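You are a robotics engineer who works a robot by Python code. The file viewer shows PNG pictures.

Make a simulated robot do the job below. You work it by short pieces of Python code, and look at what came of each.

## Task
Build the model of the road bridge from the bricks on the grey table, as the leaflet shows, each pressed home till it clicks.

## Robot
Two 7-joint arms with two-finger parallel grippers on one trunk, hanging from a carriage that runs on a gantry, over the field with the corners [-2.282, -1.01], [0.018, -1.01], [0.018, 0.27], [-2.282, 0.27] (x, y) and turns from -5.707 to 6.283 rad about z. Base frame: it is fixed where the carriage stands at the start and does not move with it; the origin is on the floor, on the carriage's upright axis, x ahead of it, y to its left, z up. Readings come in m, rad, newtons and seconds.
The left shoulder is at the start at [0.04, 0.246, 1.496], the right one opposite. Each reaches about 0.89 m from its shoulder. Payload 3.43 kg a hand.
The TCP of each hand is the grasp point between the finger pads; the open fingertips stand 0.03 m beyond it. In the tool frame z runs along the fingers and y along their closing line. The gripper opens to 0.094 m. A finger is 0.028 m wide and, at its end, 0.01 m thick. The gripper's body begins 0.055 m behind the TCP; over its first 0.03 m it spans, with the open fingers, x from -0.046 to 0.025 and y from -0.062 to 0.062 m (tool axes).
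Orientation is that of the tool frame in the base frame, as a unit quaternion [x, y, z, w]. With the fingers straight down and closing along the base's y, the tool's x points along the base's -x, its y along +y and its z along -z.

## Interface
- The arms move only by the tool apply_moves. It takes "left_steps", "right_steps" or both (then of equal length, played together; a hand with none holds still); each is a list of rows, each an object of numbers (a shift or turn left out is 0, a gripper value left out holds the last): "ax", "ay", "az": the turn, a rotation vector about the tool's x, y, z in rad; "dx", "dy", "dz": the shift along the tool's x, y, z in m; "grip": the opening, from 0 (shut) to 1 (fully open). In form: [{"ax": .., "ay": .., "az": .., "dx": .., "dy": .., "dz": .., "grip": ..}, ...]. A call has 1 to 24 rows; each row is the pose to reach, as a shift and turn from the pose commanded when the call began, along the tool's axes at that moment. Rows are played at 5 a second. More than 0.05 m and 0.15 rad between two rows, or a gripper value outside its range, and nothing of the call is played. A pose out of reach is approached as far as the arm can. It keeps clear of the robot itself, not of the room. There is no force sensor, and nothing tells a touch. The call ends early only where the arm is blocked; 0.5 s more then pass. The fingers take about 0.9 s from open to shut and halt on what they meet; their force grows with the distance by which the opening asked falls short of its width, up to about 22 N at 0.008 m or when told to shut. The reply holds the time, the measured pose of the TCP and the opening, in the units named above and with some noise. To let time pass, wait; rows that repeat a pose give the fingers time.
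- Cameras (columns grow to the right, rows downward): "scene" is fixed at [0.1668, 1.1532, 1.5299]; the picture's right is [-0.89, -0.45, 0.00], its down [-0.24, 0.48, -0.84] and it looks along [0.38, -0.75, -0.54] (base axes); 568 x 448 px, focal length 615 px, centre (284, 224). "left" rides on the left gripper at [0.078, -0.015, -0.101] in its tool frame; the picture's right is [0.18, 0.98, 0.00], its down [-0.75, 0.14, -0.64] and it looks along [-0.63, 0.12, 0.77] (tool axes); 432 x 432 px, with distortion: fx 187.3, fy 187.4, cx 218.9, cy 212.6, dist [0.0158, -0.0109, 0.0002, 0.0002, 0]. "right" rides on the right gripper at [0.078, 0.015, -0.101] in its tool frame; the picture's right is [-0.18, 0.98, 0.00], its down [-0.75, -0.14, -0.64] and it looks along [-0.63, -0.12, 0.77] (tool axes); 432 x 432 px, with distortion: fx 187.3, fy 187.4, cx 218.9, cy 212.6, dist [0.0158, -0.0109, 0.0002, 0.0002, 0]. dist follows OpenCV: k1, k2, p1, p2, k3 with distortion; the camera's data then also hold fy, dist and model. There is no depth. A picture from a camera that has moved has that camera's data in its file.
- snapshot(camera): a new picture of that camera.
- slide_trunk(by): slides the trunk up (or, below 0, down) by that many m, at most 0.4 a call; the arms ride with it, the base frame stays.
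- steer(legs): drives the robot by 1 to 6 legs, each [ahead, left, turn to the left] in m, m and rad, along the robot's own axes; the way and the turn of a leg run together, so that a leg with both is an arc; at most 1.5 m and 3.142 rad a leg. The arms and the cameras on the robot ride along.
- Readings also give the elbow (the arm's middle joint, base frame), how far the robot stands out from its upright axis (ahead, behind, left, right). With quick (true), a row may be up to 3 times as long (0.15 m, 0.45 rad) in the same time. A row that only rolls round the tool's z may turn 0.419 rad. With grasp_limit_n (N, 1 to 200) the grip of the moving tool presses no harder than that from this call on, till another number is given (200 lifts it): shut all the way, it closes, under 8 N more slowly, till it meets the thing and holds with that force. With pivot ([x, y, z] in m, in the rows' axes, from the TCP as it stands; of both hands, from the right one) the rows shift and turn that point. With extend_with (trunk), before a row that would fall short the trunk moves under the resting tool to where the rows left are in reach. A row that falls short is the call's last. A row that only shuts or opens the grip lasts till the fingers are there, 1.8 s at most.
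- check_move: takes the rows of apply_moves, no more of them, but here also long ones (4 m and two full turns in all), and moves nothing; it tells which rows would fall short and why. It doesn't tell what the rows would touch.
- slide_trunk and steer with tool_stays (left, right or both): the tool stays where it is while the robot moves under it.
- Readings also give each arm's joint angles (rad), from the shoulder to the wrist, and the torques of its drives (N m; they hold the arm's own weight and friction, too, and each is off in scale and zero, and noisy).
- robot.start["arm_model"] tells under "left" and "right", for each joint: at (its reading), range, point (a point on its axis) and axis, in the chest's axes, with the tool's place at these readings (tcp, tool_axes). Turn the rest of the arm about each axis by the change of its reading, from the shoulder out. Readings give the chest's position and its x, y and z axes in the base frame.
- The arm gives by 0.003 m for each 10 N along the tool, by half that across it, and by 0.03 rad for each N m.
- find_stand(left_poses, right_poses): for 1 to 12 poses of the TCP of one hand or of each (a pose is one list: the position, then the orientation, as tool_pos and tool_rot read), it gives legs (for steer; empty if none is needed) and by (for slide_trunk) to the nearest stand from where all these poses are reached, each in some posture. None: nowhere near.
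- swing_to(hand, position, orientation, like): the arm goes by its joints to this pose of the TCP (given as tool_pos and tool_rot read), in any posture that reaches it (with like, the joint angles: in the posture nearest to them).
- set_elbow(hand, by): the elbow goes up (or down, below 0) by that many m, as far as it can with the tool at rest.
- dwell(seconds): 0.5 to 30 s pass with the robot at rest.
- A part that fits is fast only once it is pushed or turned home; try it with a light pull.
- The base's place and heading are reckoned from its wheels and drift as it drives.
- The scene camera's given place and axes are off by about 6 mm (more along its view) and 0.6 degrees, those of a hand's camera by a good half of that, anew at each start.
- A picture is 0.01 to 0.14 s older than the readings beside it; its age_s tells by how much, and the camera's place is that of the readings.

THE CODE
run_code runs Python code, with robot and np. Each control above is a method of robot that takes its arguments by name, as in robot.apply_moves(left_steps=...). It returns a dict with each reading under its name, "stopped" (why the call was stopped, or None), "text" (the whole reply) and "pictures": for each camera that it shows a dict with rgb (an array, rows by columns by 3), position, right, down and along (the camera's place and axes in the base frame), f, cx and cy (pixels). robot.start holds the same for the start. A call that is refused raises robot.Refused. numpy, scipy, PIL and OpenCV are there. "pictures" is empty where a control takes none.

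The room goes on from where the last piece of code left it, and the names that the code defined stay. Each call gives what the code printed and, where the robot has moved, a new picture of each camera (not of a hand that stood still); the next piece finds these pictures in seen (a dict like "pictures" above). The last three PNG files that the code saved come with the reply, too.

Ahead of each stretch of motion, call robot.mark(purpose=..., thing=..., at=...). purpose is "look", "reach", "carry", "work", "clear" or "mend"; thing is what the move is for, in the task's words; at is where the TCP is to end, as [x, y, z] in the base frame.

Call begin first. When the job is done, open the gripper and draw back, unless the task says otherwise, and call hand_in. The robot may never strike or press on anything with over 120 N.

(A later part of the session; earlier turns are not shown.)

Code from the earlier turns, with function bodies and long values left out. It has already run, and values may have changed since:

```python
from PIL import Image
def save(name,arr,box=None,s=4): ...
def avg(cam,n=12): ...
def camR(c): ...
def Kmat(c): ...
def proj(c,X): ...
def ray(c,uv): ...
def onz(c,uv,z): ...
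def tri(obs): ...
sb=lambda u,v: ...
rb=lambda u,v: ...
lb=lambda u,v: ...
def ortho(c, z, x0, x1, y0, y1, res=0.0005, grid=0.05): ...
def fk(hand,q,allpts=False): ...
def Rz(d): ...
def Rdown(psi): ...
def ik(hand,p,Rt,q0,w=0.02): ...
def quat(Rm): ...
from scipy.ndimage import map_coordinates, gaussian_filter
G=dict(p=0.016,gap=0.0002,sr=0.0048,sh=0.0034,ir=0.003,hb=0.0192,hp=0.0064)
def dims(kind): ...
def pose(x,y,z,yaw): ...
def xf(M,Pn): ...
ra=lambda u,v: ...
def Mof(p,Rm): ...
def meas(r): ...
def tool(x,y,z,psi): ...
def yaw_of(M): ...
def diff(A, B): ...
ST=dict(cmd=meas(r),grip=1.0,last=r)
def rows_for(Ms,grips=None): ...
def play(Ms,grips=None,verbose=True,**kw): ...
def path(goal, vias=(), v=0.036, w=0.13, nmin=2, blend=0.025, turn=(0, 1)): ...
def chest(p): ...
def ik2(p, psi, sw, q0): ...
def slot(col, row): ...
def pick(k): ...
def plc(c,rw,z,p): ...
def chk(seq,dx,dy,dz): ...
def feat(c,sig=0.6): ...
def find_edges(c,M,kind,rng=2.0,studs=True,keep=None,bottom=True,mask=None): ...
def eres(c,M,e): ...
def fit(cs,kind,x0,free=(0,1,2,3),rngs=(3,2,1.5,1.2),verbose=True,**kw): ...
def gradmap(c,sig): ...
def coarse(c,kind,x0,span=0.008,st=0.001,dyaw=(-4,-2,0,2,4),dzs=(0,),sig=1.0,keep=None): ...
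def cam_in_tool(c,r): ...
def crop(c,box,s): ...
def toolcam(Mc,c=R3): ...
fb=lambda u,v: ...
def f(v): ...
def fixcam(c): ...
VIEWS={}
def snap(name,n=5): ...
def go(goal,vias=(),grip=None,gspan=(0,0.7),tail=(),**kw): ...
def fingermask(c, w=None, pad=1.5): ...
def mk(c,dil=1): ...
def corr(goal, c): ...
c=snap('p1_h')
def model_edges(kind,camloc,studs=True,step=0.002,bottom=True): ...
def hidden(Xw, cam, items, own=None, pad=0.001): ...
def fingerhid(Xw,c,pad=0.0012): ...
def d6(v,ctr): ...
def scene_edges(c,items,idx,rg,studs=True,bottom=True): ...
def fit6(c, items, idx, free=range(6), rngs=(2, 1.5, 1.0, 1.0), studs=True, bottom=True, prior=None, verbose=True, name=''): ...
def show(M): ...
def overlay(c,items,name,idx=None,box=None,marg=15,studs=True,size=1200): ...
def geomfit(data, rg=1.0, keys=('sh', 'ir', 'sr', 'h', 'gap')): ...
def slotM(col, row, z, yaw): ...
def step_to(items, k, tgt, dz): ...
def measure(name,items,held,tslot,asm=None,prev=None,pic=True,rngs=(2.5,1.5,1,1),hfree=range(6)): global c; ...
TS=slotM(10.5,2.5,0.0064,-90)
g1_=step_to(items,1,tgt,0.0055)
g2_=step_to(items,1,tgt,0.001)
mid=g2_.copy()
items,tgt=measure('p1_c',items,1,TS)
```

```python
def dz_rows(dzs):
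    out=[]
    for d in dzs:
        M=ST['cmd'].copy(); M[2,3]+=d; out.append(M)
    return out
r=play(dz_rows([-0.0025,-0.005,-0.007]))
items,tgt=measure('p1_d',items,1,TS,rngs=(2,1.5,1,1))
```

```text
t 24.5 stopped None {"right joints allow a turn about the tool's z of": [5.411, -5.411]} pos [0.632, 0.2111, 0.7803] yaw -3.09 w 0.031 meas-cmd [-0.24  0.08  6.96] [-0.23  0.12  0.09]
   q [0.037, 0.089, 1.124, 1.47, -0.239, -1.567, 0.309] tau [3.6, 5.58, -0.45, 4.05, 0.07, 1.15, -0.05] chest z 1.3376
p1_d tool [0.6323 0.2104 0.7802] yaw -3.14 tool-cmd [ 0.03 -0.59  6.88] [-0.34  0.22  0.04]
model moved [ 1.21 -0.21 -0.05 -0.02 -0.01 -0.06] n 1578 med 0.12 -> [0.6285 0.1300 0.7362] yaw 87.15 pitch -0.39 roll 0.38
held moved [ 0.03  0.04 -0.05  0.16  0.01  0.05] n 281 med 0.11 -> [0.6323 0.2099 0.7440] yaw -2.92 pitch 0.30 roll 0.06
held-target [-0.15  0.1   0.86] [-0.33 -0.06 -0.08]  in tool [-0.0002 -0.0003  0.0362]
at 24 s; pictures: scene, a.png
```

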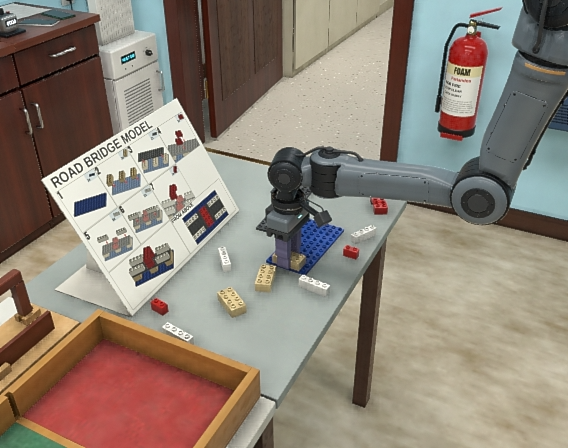

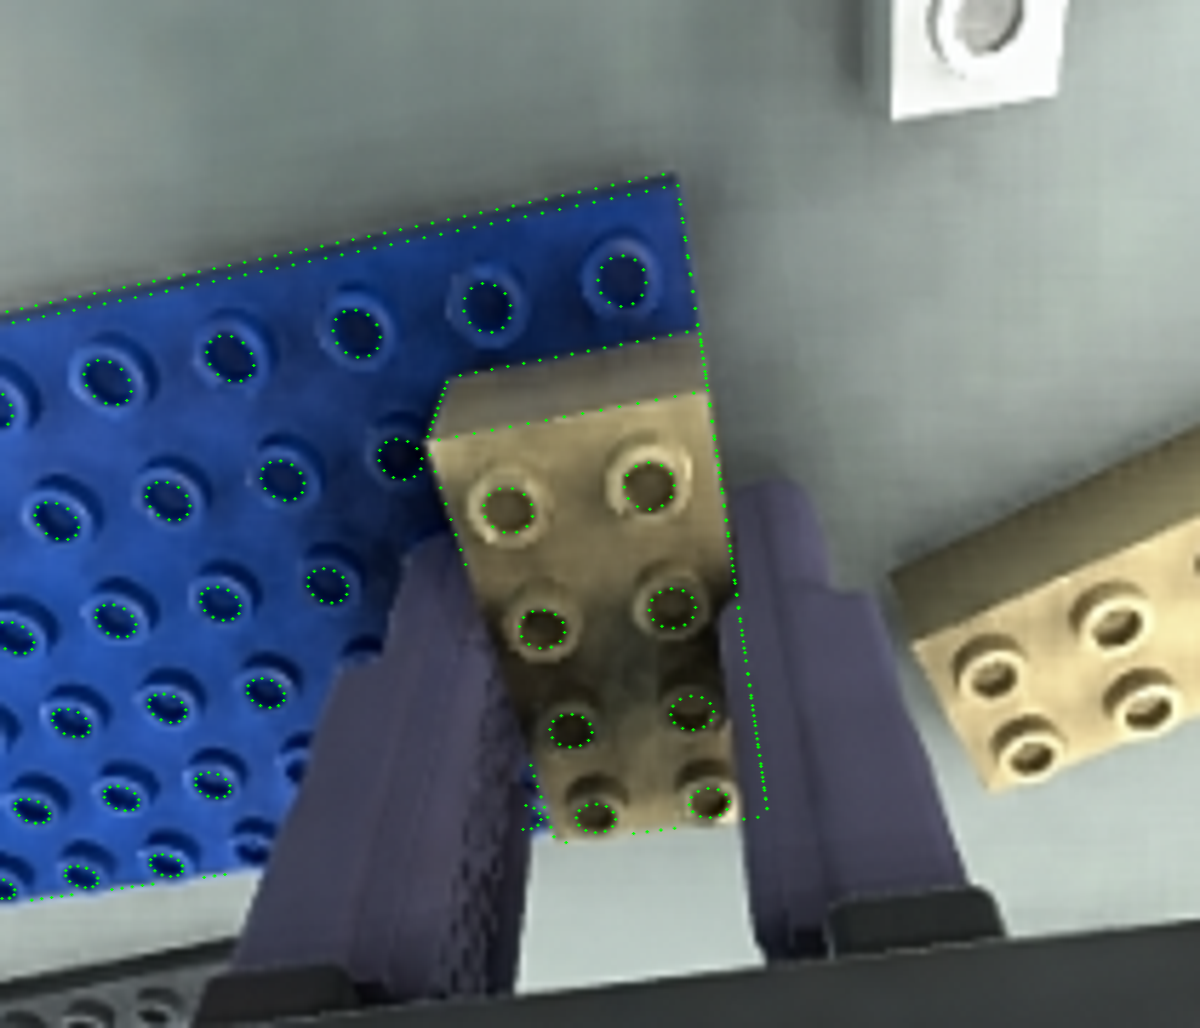

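```python
r=play(dz_rows([-0.003,-0.006]))
items,tgt=measure('p1_e',items,1,TS,rngs=(2,1.5,1,1))
```

```text
t 25.2 stopped None {"right joints allow a turn about the tool's z of": [5.411, -5.411]} pos [0.6336, 0.2106, 0.7808] yaw -3.21 w 0.031 meas-cmd [ 1.36 -0.42 13.46] [-0.45  0.13 -0.03]
   q [0.033, 0.091, 1.121, 1.466, -0.236, -1.566, 0.312] tau [2.47, 3.35, 0.82, -0.17, 0.18, 2.06, -0.14] chest z 1.3377
p1_e tool [0.6347 0.2105 0.7807] yaw -3.32 tool-cmd [ 2.48 -0.53 13.37] [-0.63  0.16 -0.14]
model moved [ 1.27 -0.27 -0.23 -0.12 -0.05 -0.09] n 1580 med 0.10 -> [0.6307 0.1299 0.7370] yaw 86.99 pitch -0.27 roll 0.32
held moved [ 0.01  0.04 -0.03  0.07  0.03 -0.  ] n 283 med 0.11 -> [0.6348 0.2099 0.7445] yaw -3.11 pitch 0.25 roll -0.15
held-target [-0.13  0.13  0.73] [-0.42 -0.05 -0.09]  in tool [-0.0002 -0.0002  0.0362]
at 25 s; pictures: scene, a.png
```

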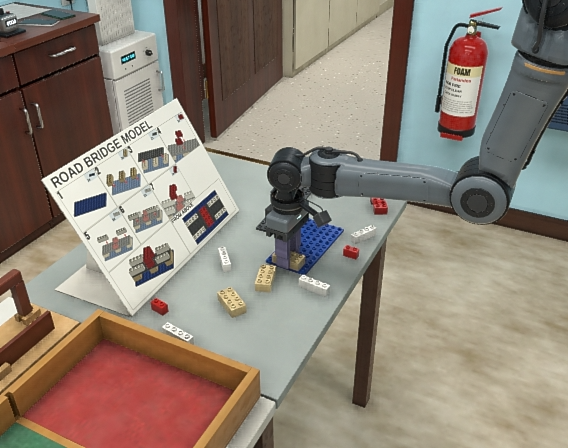

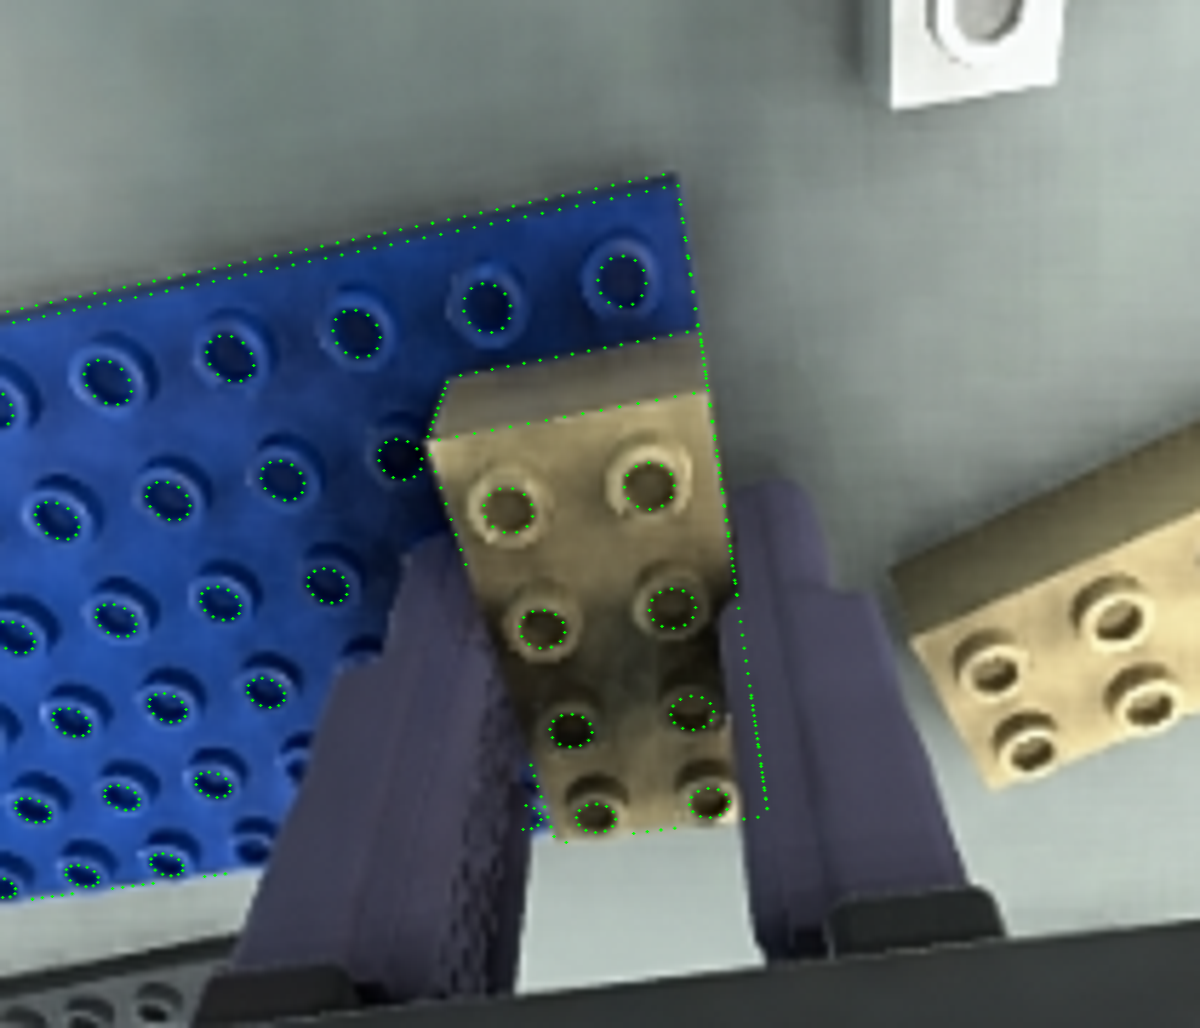

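```python
r=play(dz_rows([0.007,0.013,0.0165]))
items,tgt=measure('p1_f',items,1,TS,rngs=(2,1.5,1,1))
def imdiff(a,b,box=(0,80,260,250),name='b.png'):
    A=crop(a,box,4).astype(float);B=crop(b,box,4).astype(float)
    Image.fromarray(np.clip(128+2*(A-B),0,255).astype(np.uint8)).save(name)
imdiff(VIEWS['p1_f'],VIEWS['p1_e'],(0,60,300,250))
```

```text
t 26.2 stopped None {"right joints allow a turn about the tool's z of": [5.411, -5.585]} pos [0.6305, 0.2123, 0.7831] yaw -3.21 w 0.031 meas-cmd [-1.74  1.28 -0.74] [ 0.34 -0.12 -0.03]
   q [0.042, 0.077, 1.143, 1.489, -0.244, -1.573, 0.298] tau [6.01, 10.42, -0.04, 9.56, 0.02, -0.05, -0.07] chest z 1.3383
p1_f tool [0.6315 0.2111 0.7837] yaw -3.14 tool-cmd [-0.74  0.08 -0.13] [ 0.32 -0.08  0.04]
model moved [-1.7   0.29  2.29  1.02 -0.21  0.11] n 1582 med 0.11 -> [0.6279 0.1312 0.7384] yaw 87.15 pitch -1.30 roll 0.16
held moved [-0.03 -0.02  0.07 -0.06 -0.01 -0.06] n 286 med 0.10 -> [0.6317 0.2111 0.7476] yaw -2.98 pitch 0.05 roll 0.75
held-target [-0.18  0.11  0.9 ] [-0.55 -0.08 -0.14]  in tool [-0.0002 -0.0002  0.0361]
at 26 s; pictures: scene, right, a.png, b.png
```

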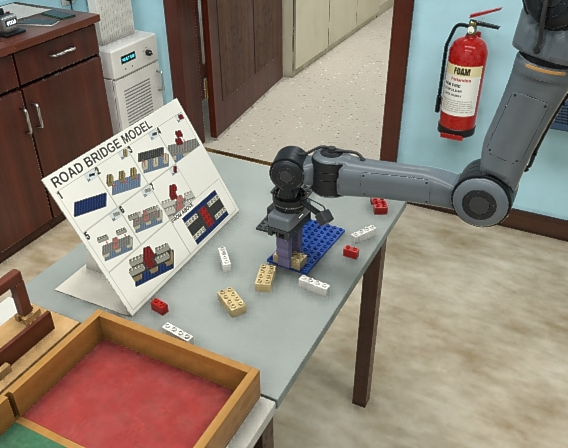

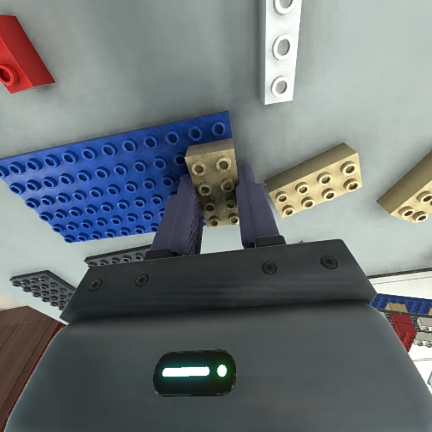

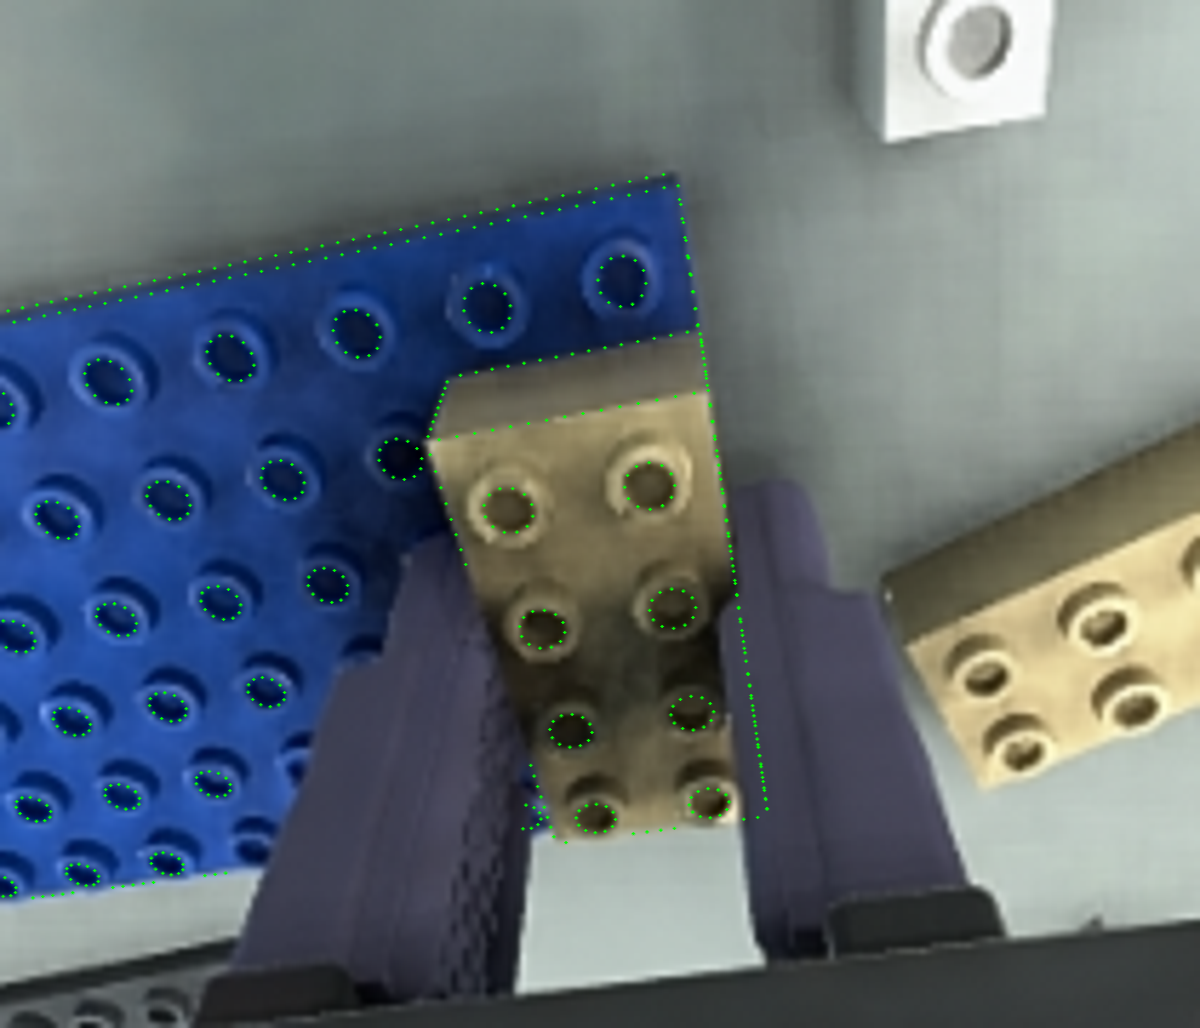

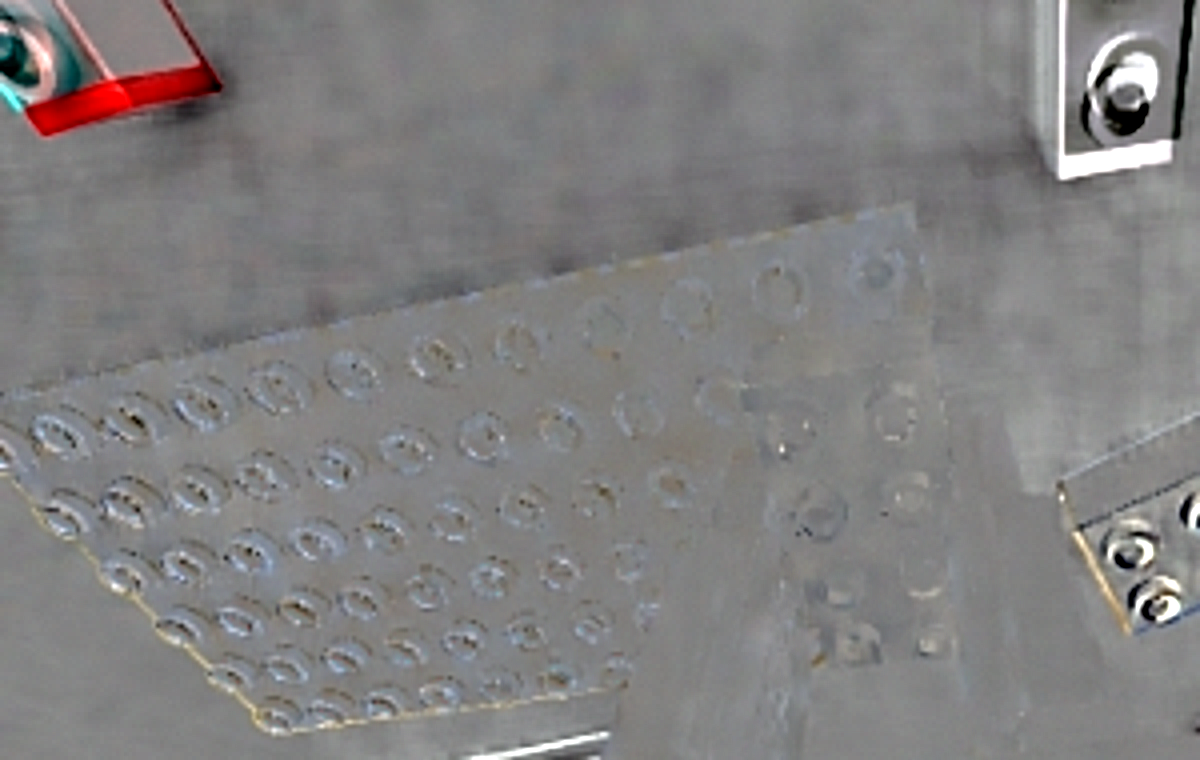

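```python
def release(dz,grip,thing):
    g=dz_rows([dz])[0]
    robot.mark(purpose='clear',thing=thing,at=g[:3,3].tolist())
    return play([g,g],[None,grip])
def travel(goal,zs,purpose,thing,at=None,grip=None,gspan=(0.3,0.8),turn=(0.25,0.85),v=0.032,**kw):
    p0=ST['cmd'][:3,3]; p1=goal[:3,3]
    robot.mark(purpose=purpose,thing=thing,at=[float(a) for a in (at if at is not None else p1)])
    vias=[(p0[0],p0[1],zs)]+([(p1[0],p1[1],zs)] if zs>p1[2]+0.004 else [])
    return go(goal,vias=vias,grip=grip,gspan=gspan,turn=turn,v=v,**kw)
MODEL=[('base',np.eye(4)),('tan',TS)]
BM=items[0][1].copy()
r=release(-0.004,0.45,'tan brick')
c=snap('p1_rel')
r=travel(tool(0.6515,0.2823,0.812,-72.5),0.835,'reach','tan brick',at=[0.6515,0.2823,0.7735],grip=0.53,turn=(0.3,0.95),v=0.02)
c=snap('tA_h')
def locate(kind,x0,span=0.005,dyaw=(-2,0,2),others=(),pic='a.png'):
    x=coarse(c,kind,x0,span=span,dyaw=dyaw)
    it=[(kind,pose(*x))]+list(others)
    it,_=fit6(c,it,[0],studs=False,free=(0,1,2,5),rngs=(2.5,1.5),verbose=False)
    it,_=fit6(c,it,[0],studs='all',rngs=(1.5,1,1),name=kind,prior=[0,0,0,0.5,0.5,0])
    if pic: overlay(c,it,pic,idx=[0],marg=35,size=900)
    return it[0][1]
XM=locate('tan',[0.6515,0.2823,0.7365,-72.5])
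```

```text
t 27.0 stopped None {"right joints allow a turn about the tool's z of": [5.411, -5.585]} pos [0.6328, 0.2099, 0.7794] yaw -3.32 w 0.0419 meas-cmd [ 0.56 -1.12 -0.44] [-0.    0.   -0.14]
   q [0.038, 0.086, 1.133, 1.473, -0.239, -1.566, 0.305] tau [6.15, 9.21, 0.6, 8.95, -0.14, 0.1, -0.17] chest z 1.3385
p1_rel tool [0.631  0.2108 0.7805] yaw -3.37 tool-cmd [-1.26 -0.26  0.65] [ 0.01  0.   -0.19]
t 30.6 stopped None {"right joints allow a turn about the tool's z of": [2.793, -5.76]} pos [0.6517, 0.2826, 0.8103] yaw -72.59 w 0.0498 meas-cmd [ 0.2  0.3 -1.7] [-0.07 -0.09 -0.09]
   q [0.101, 0.15, 0.846, 1.454, 0.356, -1.634, 1.197] tau [8.34, 10.22, 0.28, 9.97, -0.12, -0.11, -0.16] chest z 1.3385
tA_h tool [0.6501 0.2828 0.8121] yaw -72.71 tool-cmd [-1.44  0.47  0.11] [ 0.   -0.06 -0.21]
tan moved [ 0.01  0.07  0.02  0.23 -0.17  0.01] n 358 med 0.10 -> [0.6485 0.2826 0.7382] yaw -72.64 pitch 0.17 roll 0.23
at 31 s; pictures: scene, right, a.png
```

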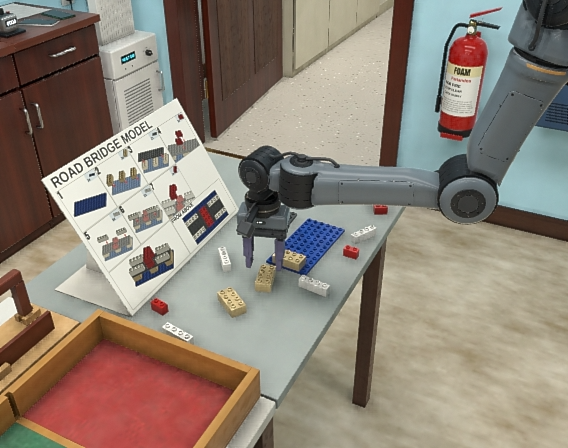

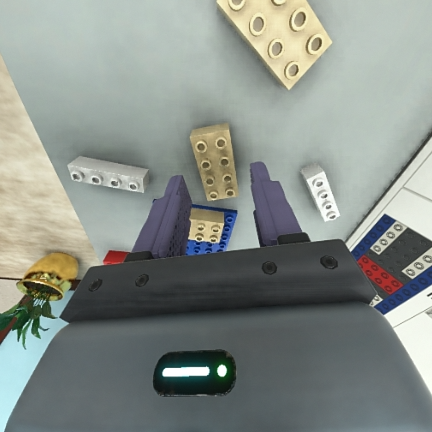

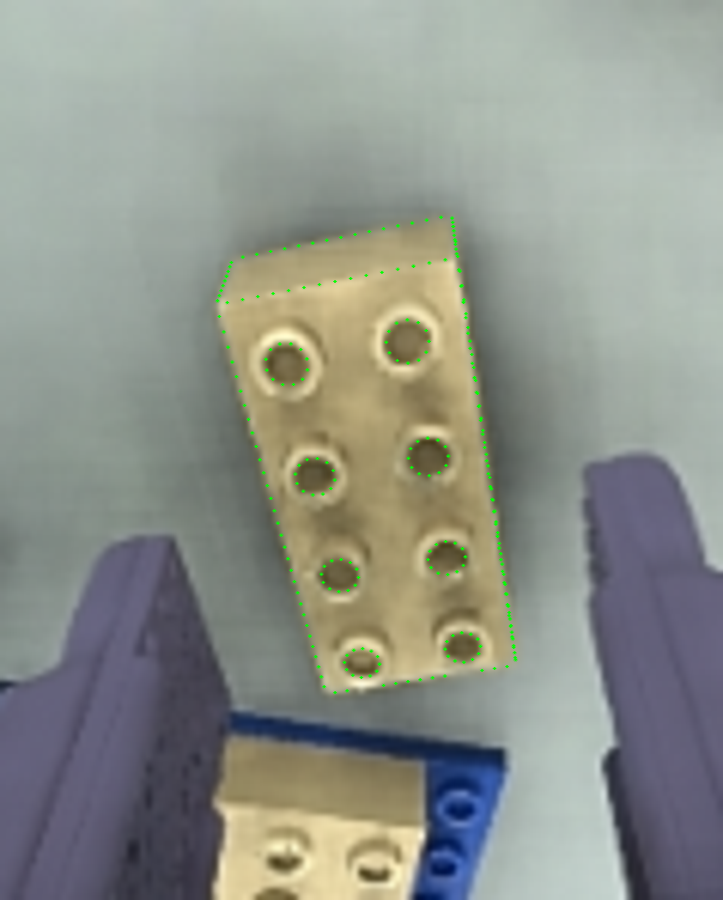

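```python
def yawM(M): return np.degrees(np.arctan2(M[1,0],M[0,0]))
def grasp(XM,thing,depth=0.0365,dpsi=0,pre=None,off=(0,0)):
    global c
    psi=yawM(XM)+dpsi; p=xf(XM,np.array([[off[0],off[1],0]]))[0]
    g=corr(tool(p[0],p[1],XM[2,3]+depth,psi),c)
    robot.mark(purpose='reach',thing=thing,at=g[:3,3].tolist())
    p0=ST['cmd'][:3,3]; via=[(g[0,3],g[1,3],p0[2]-0.25*(p0[2]-g[2,3]))]
    r=go(g,vias=via,nmin=4,blend=0.004,turn=(0,0.5),grip=pre,gspan=(0.5,1),tail=[(None,0.0)])
    c=snap('g_%d'%len(VIEWS))
    return r
def held_fit(kind,XM,others=(),pic='a.png'):
    it=[(kind,XM)]+list(others)
    it,_=fit6(c,it,[0],studs=True,free=(0,1,2,5),rngs=(3,2),verbose=False)
    it,_=fit6(c,it,[0],studs='all',rngs=(1.5,1,1),name='held',prior=[0,0,0,0.5,0.5,0])
    Hh=np.linalg.inv(c['tool'])@it[0][1]; print('in tool',Hh[:3,3].round(4))
    if pic: overlay(c,it,pic,idx=[0],marg=30,size=800)
    return Hh
def level(M,z=None): return pose(M[0,3],M[1,3],M[2,3] if z is None else z,yawM(M))
def hover_goal(Hh,tslot,dz):
    Tg=level(BM,0.7365)@tslot; Tg[2,3]+=dz; Mt=Tg@np.linalg.inv(Hh)
    return tool(*(Tg[:3,3]-Rdown(yaw_of(Mt))@Hh[:3,3]),yaw_of(Mt))
def first_look(name,kind,Hh,tslot,span=0.005):
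    global c,BM
    c=snap(name); B0=level(BM,0.7365)
    its=[(k,B0@M) for k,M in MODEL]+[(kind,c['tool']@Hh)]; n=len(MODEL); asm=list(range(n))
    # coarse shift of the whole model
    Xs=[];Ts=[]
    for k in asm:
        kd,M=its[k]; Pn,Tn,Ty=model_edges(kd,xf(np.linalg.inv(M),c['position'][None])[0],studs=True); Xw=xf(M,Pn)
        ok=~(hidden(Xw,c['position'],its,k)|fingerhid(Xw,c,0.004)); Xs.append(Xw[ok]); Ts.append(Tn[ok]@M[:3,:3].T)
    Xw=np.vstack(Xs);Tw=np.vstack(Ts); U=proj(c,Xw); ok=(U.min(1)>8)&(U.max(1)<424); Xw=Xw[ok];Tw=Tw[ok]
    t=proj(c,Xw+Tw*1e-4)-proj(c,Xw); t/=np.linalg.norm(t,axis=1)[:,None]+1e-12; N=np.c_[-t[:,1],t[:,0]]
    gx,gy=gradmap(c,0.8); best=(-1,None); ctr=c['tool'][:3,3]
    for da in (-1,0,1):
      for dz in (-1.5,0,1.5):
        for dx in np.arange(-span,span+1e-9,0.001)*1000:
          for dy in np.arange(-span,span+1e-9,0.001)*1000:
            D=d6([dx,dy,dz,0,0,da],ctr); U=np.rint(proj(c,xf(D,Xw))).astype(int).clip(0,431)
            sc=np.mean(np.sqrt(np.linalg.norm(gx[U[:,1],U[:,0]]*N[:,:1]+gy[U[:,1],U[:,0]]*N[:,1:],axis=1)))
            if sc>best[0]: best=(sc,D,(dx,dy,dz,da))
    print('coarse',np.round(best[2],1))
    for k in asm: its[k]=(its[k][0],best[1]@its[k][1])
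    its,_=fit6(c,its,asm,studs=True,rngs=(2,1.5),verbose=False)
    its,_=fit6(c,its,asm,studs='all',rngs=(1.2,1,1),name='model')
    its,_=fit6(c,its,[n],studs='all',rngs=(1.5,1,1),name='held')
    tg=its[0][1]@tslot; BM=its[0][1].copy()
    print('held-target',*diff(its[n][1],tg),' in tool',(np.linalg.inv(c['tool'])@its[n][1])[:3,3].round(4))
    overlay(c,its,'b.png')
    return its,tg
r=grasp(XM,'tan brick',pre=0.47)
Hh=held_fit('tan',XM)
assert 0.029<r['right_width']<0.033
TS=slotM(5.5,2.5,0.0064,-90)
g=hover_goal(Hh,TS,0.013)
r=travel(g,0.84,'carry','tan brick',at=g[:3,3]-[0,0,0.013],turn=(0.2,0.75),v=0.024)
items,tgt=first_look('p2_h','tan',Hh,TS)
```

```text
t 32.3 stopped None {"right joints allow a turn about the tool's z of": [4.014, -6.283]} pos [0.6486, 0.2834, 0.7758] yaw -72.50 w 0.0311 meas-cmd [-1.3   1.29  1.23] [-0.07 -0.15 -0.07]
   q [0.129, 0.134, 0.878, 1.344, 0.344, -1.525, 1.178] tau [9.05, 9.6, 0.07, 9.73, -0.04, -0.06, -0.11] chest z 1.3385
g_12 tool [0.6486 0.2831 0.7744] yaw -72.53 tool-cmd [-1.33  0.98 -0.15] [ 0.06 -0.04 -0.09]
held moved [ 0.06  0.07  0.    0.12 -0.11  0.02] n 288 med 0.11 -> [0.6486 0.2821 0.7372] yaw -72.64 pitch 0.25 roll 0.37
in tool [-0.001  -0.0003  0.0372]
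t 36.3 stopped None {"right joints allow a turn about the tool's z of": [4.363, -4.189]} pos [0.6265, 0.1324, 0.7928] yaw -2.75 w 0.0311 meas-cmd [-0.43  0.88 -0.31] [ 0.    0.   -0.02]
   q [0.031, 0.084, 1.356, 1.513, -0.358, -1.602, 0.19] tau [3.27, 11.03, 0.09, 9.68, 0.04, -0.01, -0.1] chest z 1.3383
p2_h tool [0.6252 0.1318 0.7934] yaw -2.68 tool-cmd [-1.71  0.31  0.34] [ 0.09 -0.06  0.05]
coarse [-1.   0.   1.5  0. ]
model moved [-0.04 -0.02  0.02  0.01  0.06  0.01] n 1545 med 0.12 -> [0.6265 0.1313 0.7377] yaw 86.90 pitch -0.58 roll 0.27
held moved [-0.14  0.1   0.22 -0.01  0.21  0.02] n 290 med 0.10 -> [0.6261 0.1317 0.7565] yaw -2.78 pitch 0.35 roll 0.45
held-target [-0.42  0.49 12.35] [-0.13  0.09  0.32]  in tool [-0.0009 -0.0002  0.037 ]
at 36 s; pictures: scene, right, a.png, b.png
```

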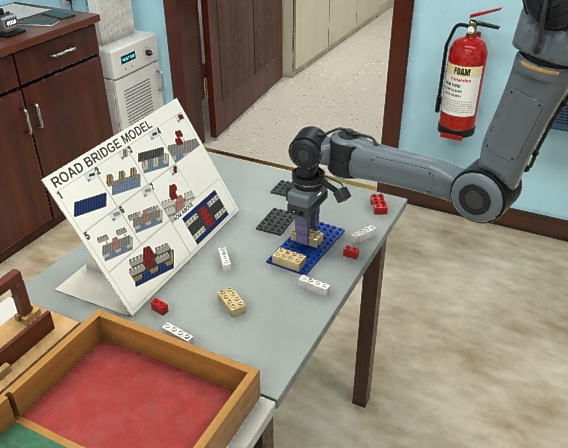

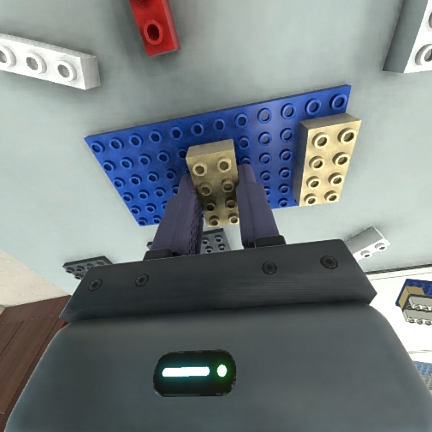

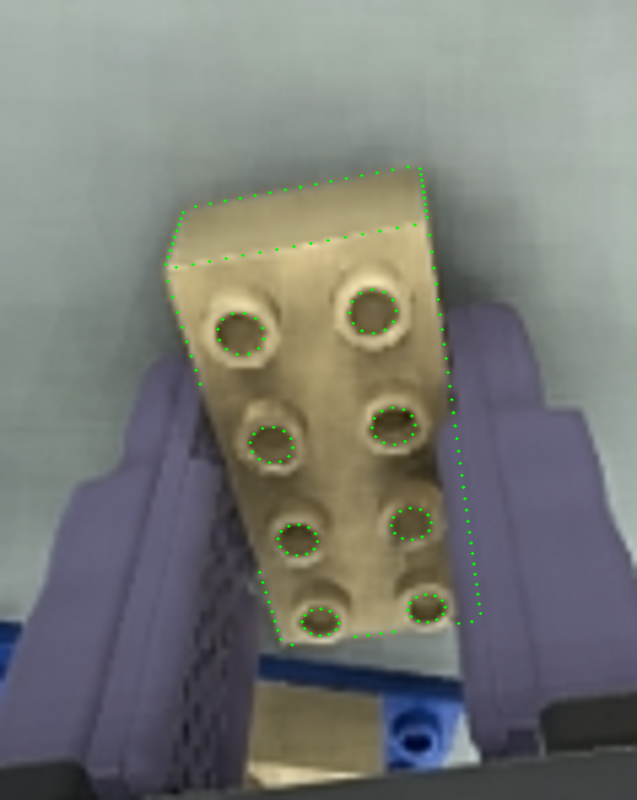

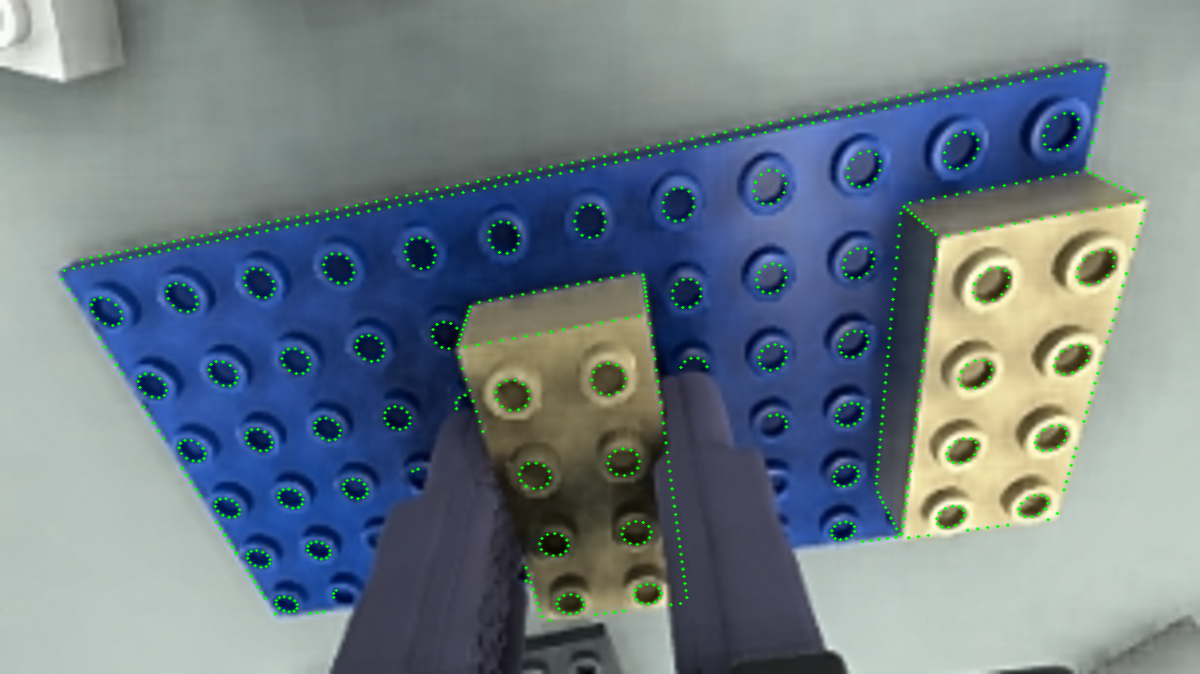

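```python
def rel_check(c,items,k,verbose=True):
    it,_=fit6(c,items,[0],studs='all',rngs=(1,1),verbose=False)
    it2,_=fit6(c,items,[k],studs='all',rngs=(1.2,1,1),verbose=False)
    A=np.linalg.inv(it[0][1])@it2[k][1]; B=np.linalg.inv(items[0][1])@items[k][1]
    print('part',k,items[k][0],'off its nominal place by',*diff(A,B))
rel_check(c,items,1)
def touch(name,thing,zt=0.0025):
    global items,tgt,r
    n=len(items)-1
    g1_=step_to(items,n,tgt,0.0075); g2_=step_to(items,n,tgt,zt)
    robot.mark(purpose='work',thing=thing,at=step_to(items,n,tgt,0)[:3,3].tolist())
    mid=g2_.copy(); mid[2,3]=(g1_[2,3]+g2_[2,3])/2
    r=play([g1_,mid,g2_])
    items,tgt=measure(name,items,n,TS)
touch('p2_t','tan brick')
```

```text
part 1 tan off its nominal place by [0.02 0.04 0.51] [-0.19  0.27 -0.01]
t 37.0 stopped None {"right joints allow a turn about the tool's z of": [5.585, -5.76]} pos [0.6287, 0.1312, 0.785] yaw -3.21 w 0.0311 meas-cmd [1.35 0.17 1.74] [ 0.11 -0.   -0.16]
   q [0.024, 0.091, 1.349, 1.484, -0.349, -1.58, 0.197] tau [3.38, 9.67, 0.44, 7.8, -0.04, 0.28, -0.13] chest z 1.3385
p2_t tool [0.6281 0.1302 0.785 ] yaw -3.22 tool-cmd [ 0.72 -0.81  1.78] [ 0.1   0.1  -0.17]
model moved [ 1.14 -0.18  0.16  0.08  0.01 -0.02] n 1523 med 0.11 -> [0.6283 0.1307 0.7375] yaw 86.86 pitch -0.66 roll 0.28
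held moved [ 0.02 -0.04  0.   -0.01 -0.06 -0.05] n 284 med 0.10 -> [0.6289 0.1300 0.7481] yaw -3.37 pitch 0.44 roll 0.45
held-target [ 0.56 -0.61  4.14] [-0.2   0.17 -0.23]  in tool [-0.0009 -0.0002  0.037 ]
at 37 s; pictures: scene, right, a.png
```

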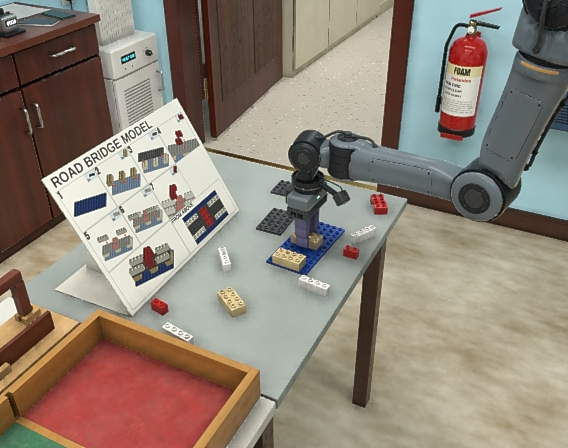

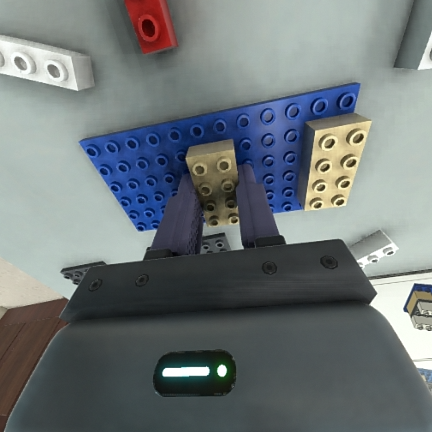

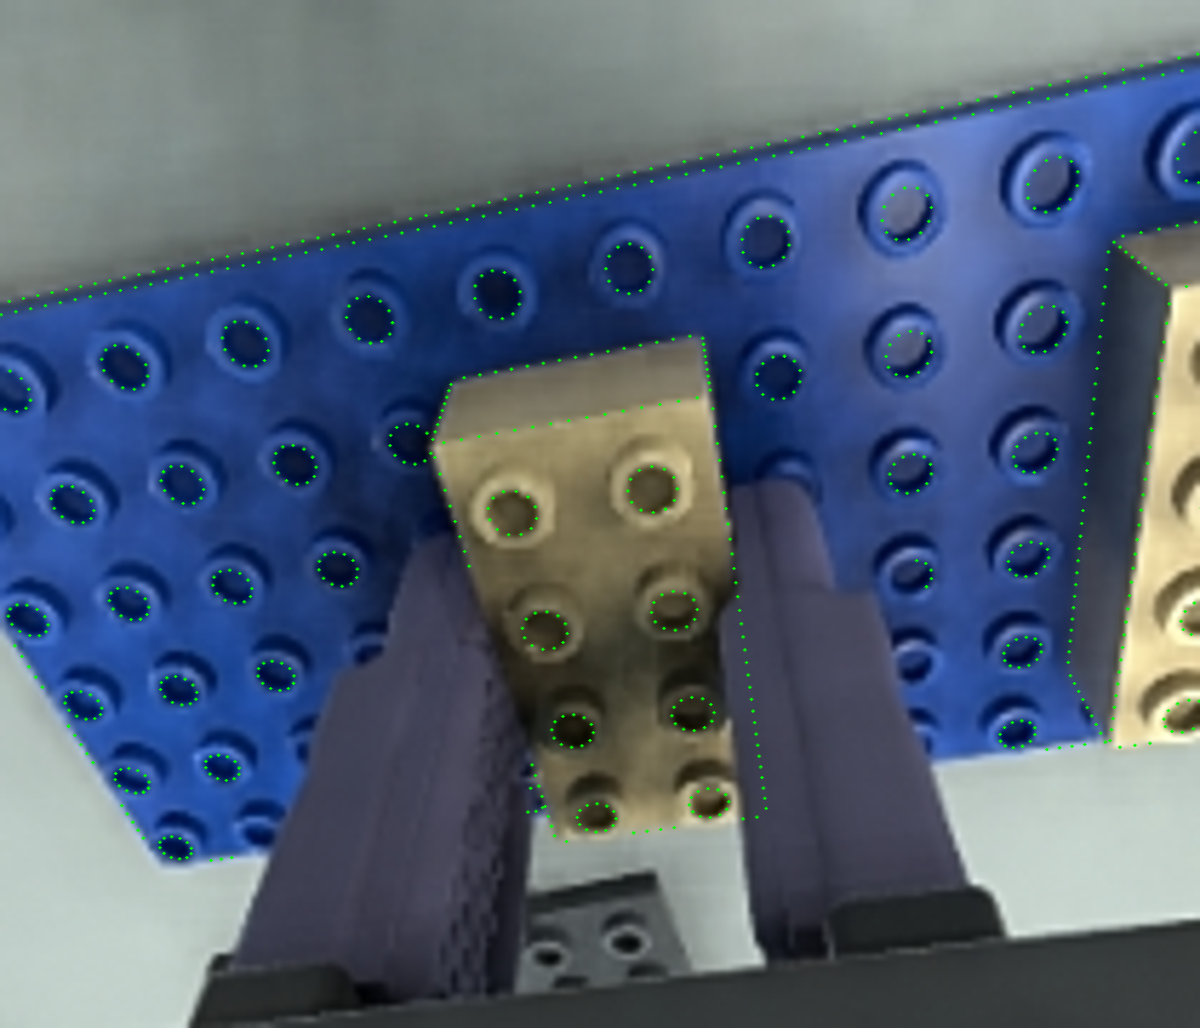

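```python
SH=np.array([0.211,0.190])
def press(name,depth=0.011,gain=0.8,k=0.17,nrow=4,rngs=(2.5,1.5,1,1)):
    global items,tgt,r
    n=len(items)-1; dp,dr=diff(tgt,items[n][1]); C=ST['cmd']
    # the seat, as a commanded height: present real height is known from the picture
    ST['free']=C.copy(); ST['free'][:2,3]+=gain*dp[:2]/1000
    zseat=ST['zseat']; rad=C[:2,3]-SH; rad/=np.linalg.norm(rad); Ms=[]
    for u in np.arange(1,nrow+1)/nrow:
        M=ST['free'].copy(); M[2,3]=C[2,3]+u*(zseat-depth-C[2,3]); M[:2,3]-=k*rad*max(0,zseat+0.002-M[2,3]); Ms.append(M)
    r=play(Ms)
    items,tgt=measure(name,items,n,TS,rngs=rngs)
ST['zseat']=ST['cmd'][2,3]-0.0025
press('p2_p')
```

```text
t 38.1 stopped None {"right joints allow a turn about the tool's z of": [5.585, -5.585]} pos [0.629, 0.1311, 0.78] yaw -3.21 w 0.031 meas-cmd [ 4.29 -0.73 10.24] [-0.   -0.11 -0.16]
   q [0.019, 0.091, 1.34, 1.471, -0.344, -1.562, 0.199] tau [0.91, 2.9, 0.69, 1.36, 0.09, 0.99, -0.11] chest z 1.3381
p2_p tool [0.6278 0.131  0.78  ] yaw -3.18 tool-cmd [ 3.08 -0.87 10.29] [-0.02 -0.02 -0.13]
model moved [-0.08 -0.04  0.13 -0.05 -0.03 -0.02] n 1529 med 0.13 -> [0.6284 0.1307 0.7371] yaw 86.92 pitch -0.61 roll 0.25
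held moved [ 3.61 -1.05 -4.   -0.54 -3.06 -1.49] n 191 med 0.28 -> [0.6323 0.1296 0.7391] yaw -4.82 pitch -2.76 roll 0.01
held-target [ 3.91 -1.   -4.43] [-0.81 -2.97 -1.76]  in tool [-0.0045 -0.0011  0.041 ]
at 38 s; pictures: scene, right, a.png
```

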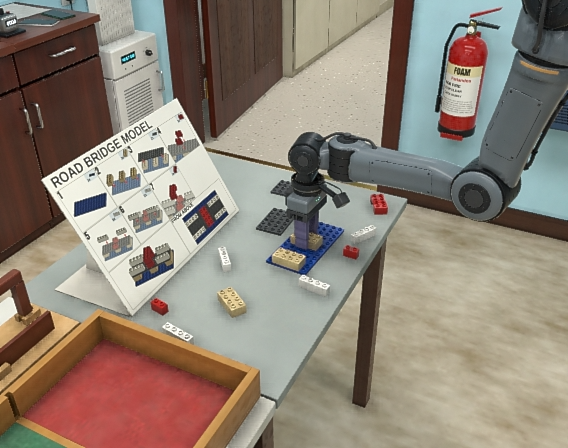

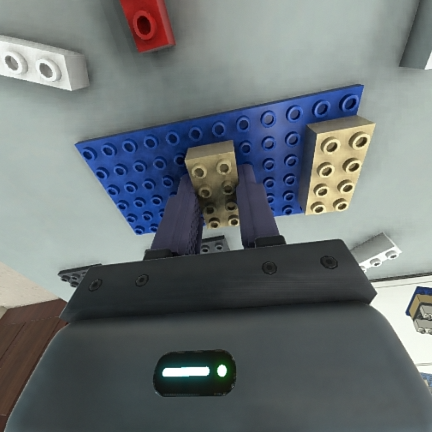

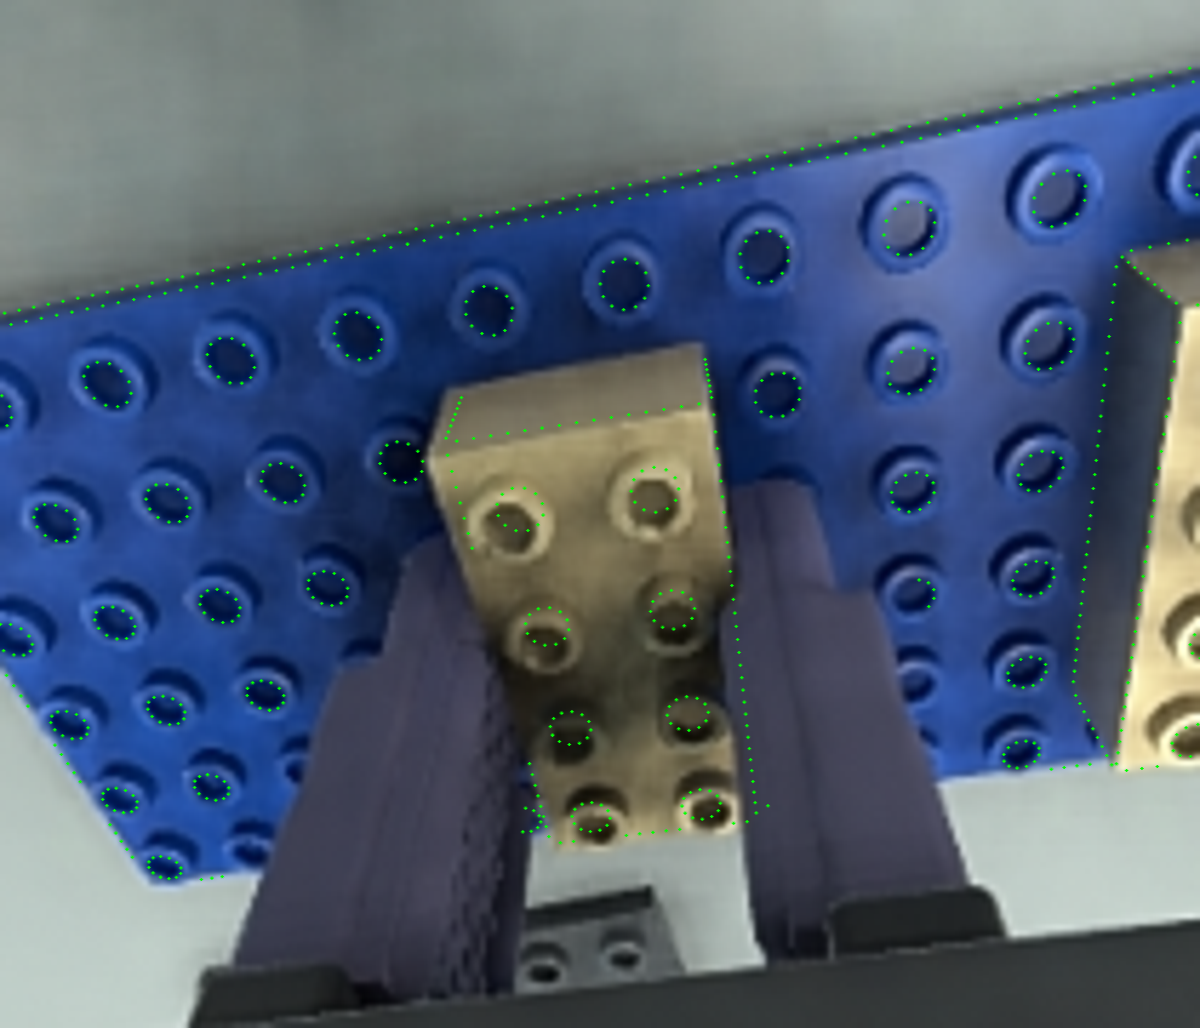

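```python
def score(c,items,k,sig=0.7):
    kd,M=items[k]; Pn,Tn,Ty=model_edges(kd,xf(np.linalg.inv(M),c['position'][None])[0],studs=True); Xw=xf(M,Pn)
    ok=~(hidden(Xw,c['position'],items,k)|fingerhid(Xw,c)); Xw=Xw[ok]; Tw=Tn[ok]@M[:3,:3].T
    U=proj(c,Xw); t=proj(c,Xw+Tw*1e-4)-U; t/=np.linalg.norm(t,axis=1)[:,None]+1e-12; N=np.c_[-t[:,1],t[:,0]]
    gx,gy=gradmap(c,sig); s=lambda A:np.stack([map_coordinates(A[...,j],[U[:,1],U[:,0]],order=1,mode='nearest') for j in range(3)],-1)
    return np.mean(np.sqrt(np.linalg.norm(s(gx)*N[:,:1]+s(gy)*N[:,1:],axis=1)))
def refit(items,k,tg,dzs=(0,2,4),tilts=(-4,0,4),rolls=(0,)):
    best=(-1,None); ax=c['tool'][:3,1]; ax2=c['tool'][:3,0]
    for dz in dzs:
        for tl in tilts:
          for rl in rolls:
            it=list(items); it[k]=(it[k][0],d6([0,0,dz,*(ax*tl+ax2*rl)],tg[:3,3])@tg)
            it,_=fit6(c,it,[k],studs=True,rngs=(2,1.2),verbose=False); sc=score(c,it,k)
            if sc>best[0]: best=(sc,it)
    it,_=fit6(c,best[1],[k],studs='all',rngs=(1,1),name='held')
    print('score %.2f'%best[0],'held-target',*diff(it[k][1],tg),' in tool',(np.linalg.inv(c['tool'])@it[k][1])[:3,3].round(4))
    return it
items=refit(items,2,tgt)
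overlay(c,items,'a.png',box=(150,110,270,240))
Image.fromarray(crop(seen['scene'],(270,200,350,280),12)).save('b.png')
```

```text
held moved [ 0.06  0.02 -0.14  0.07 -0.09  0.01] n 278 med 0.11 -> [0.6283 0.1305 0.7458] yaw -3.25 pitch 1.41 roll -0.10
score 4.88 held-target [-0.09 -0.11  2.3 ] [-0.64  1.2  -0.16]  in tool [-0.0005 -0.0004  0.0343]
at 38 s; pictures: a.png, b.png
```

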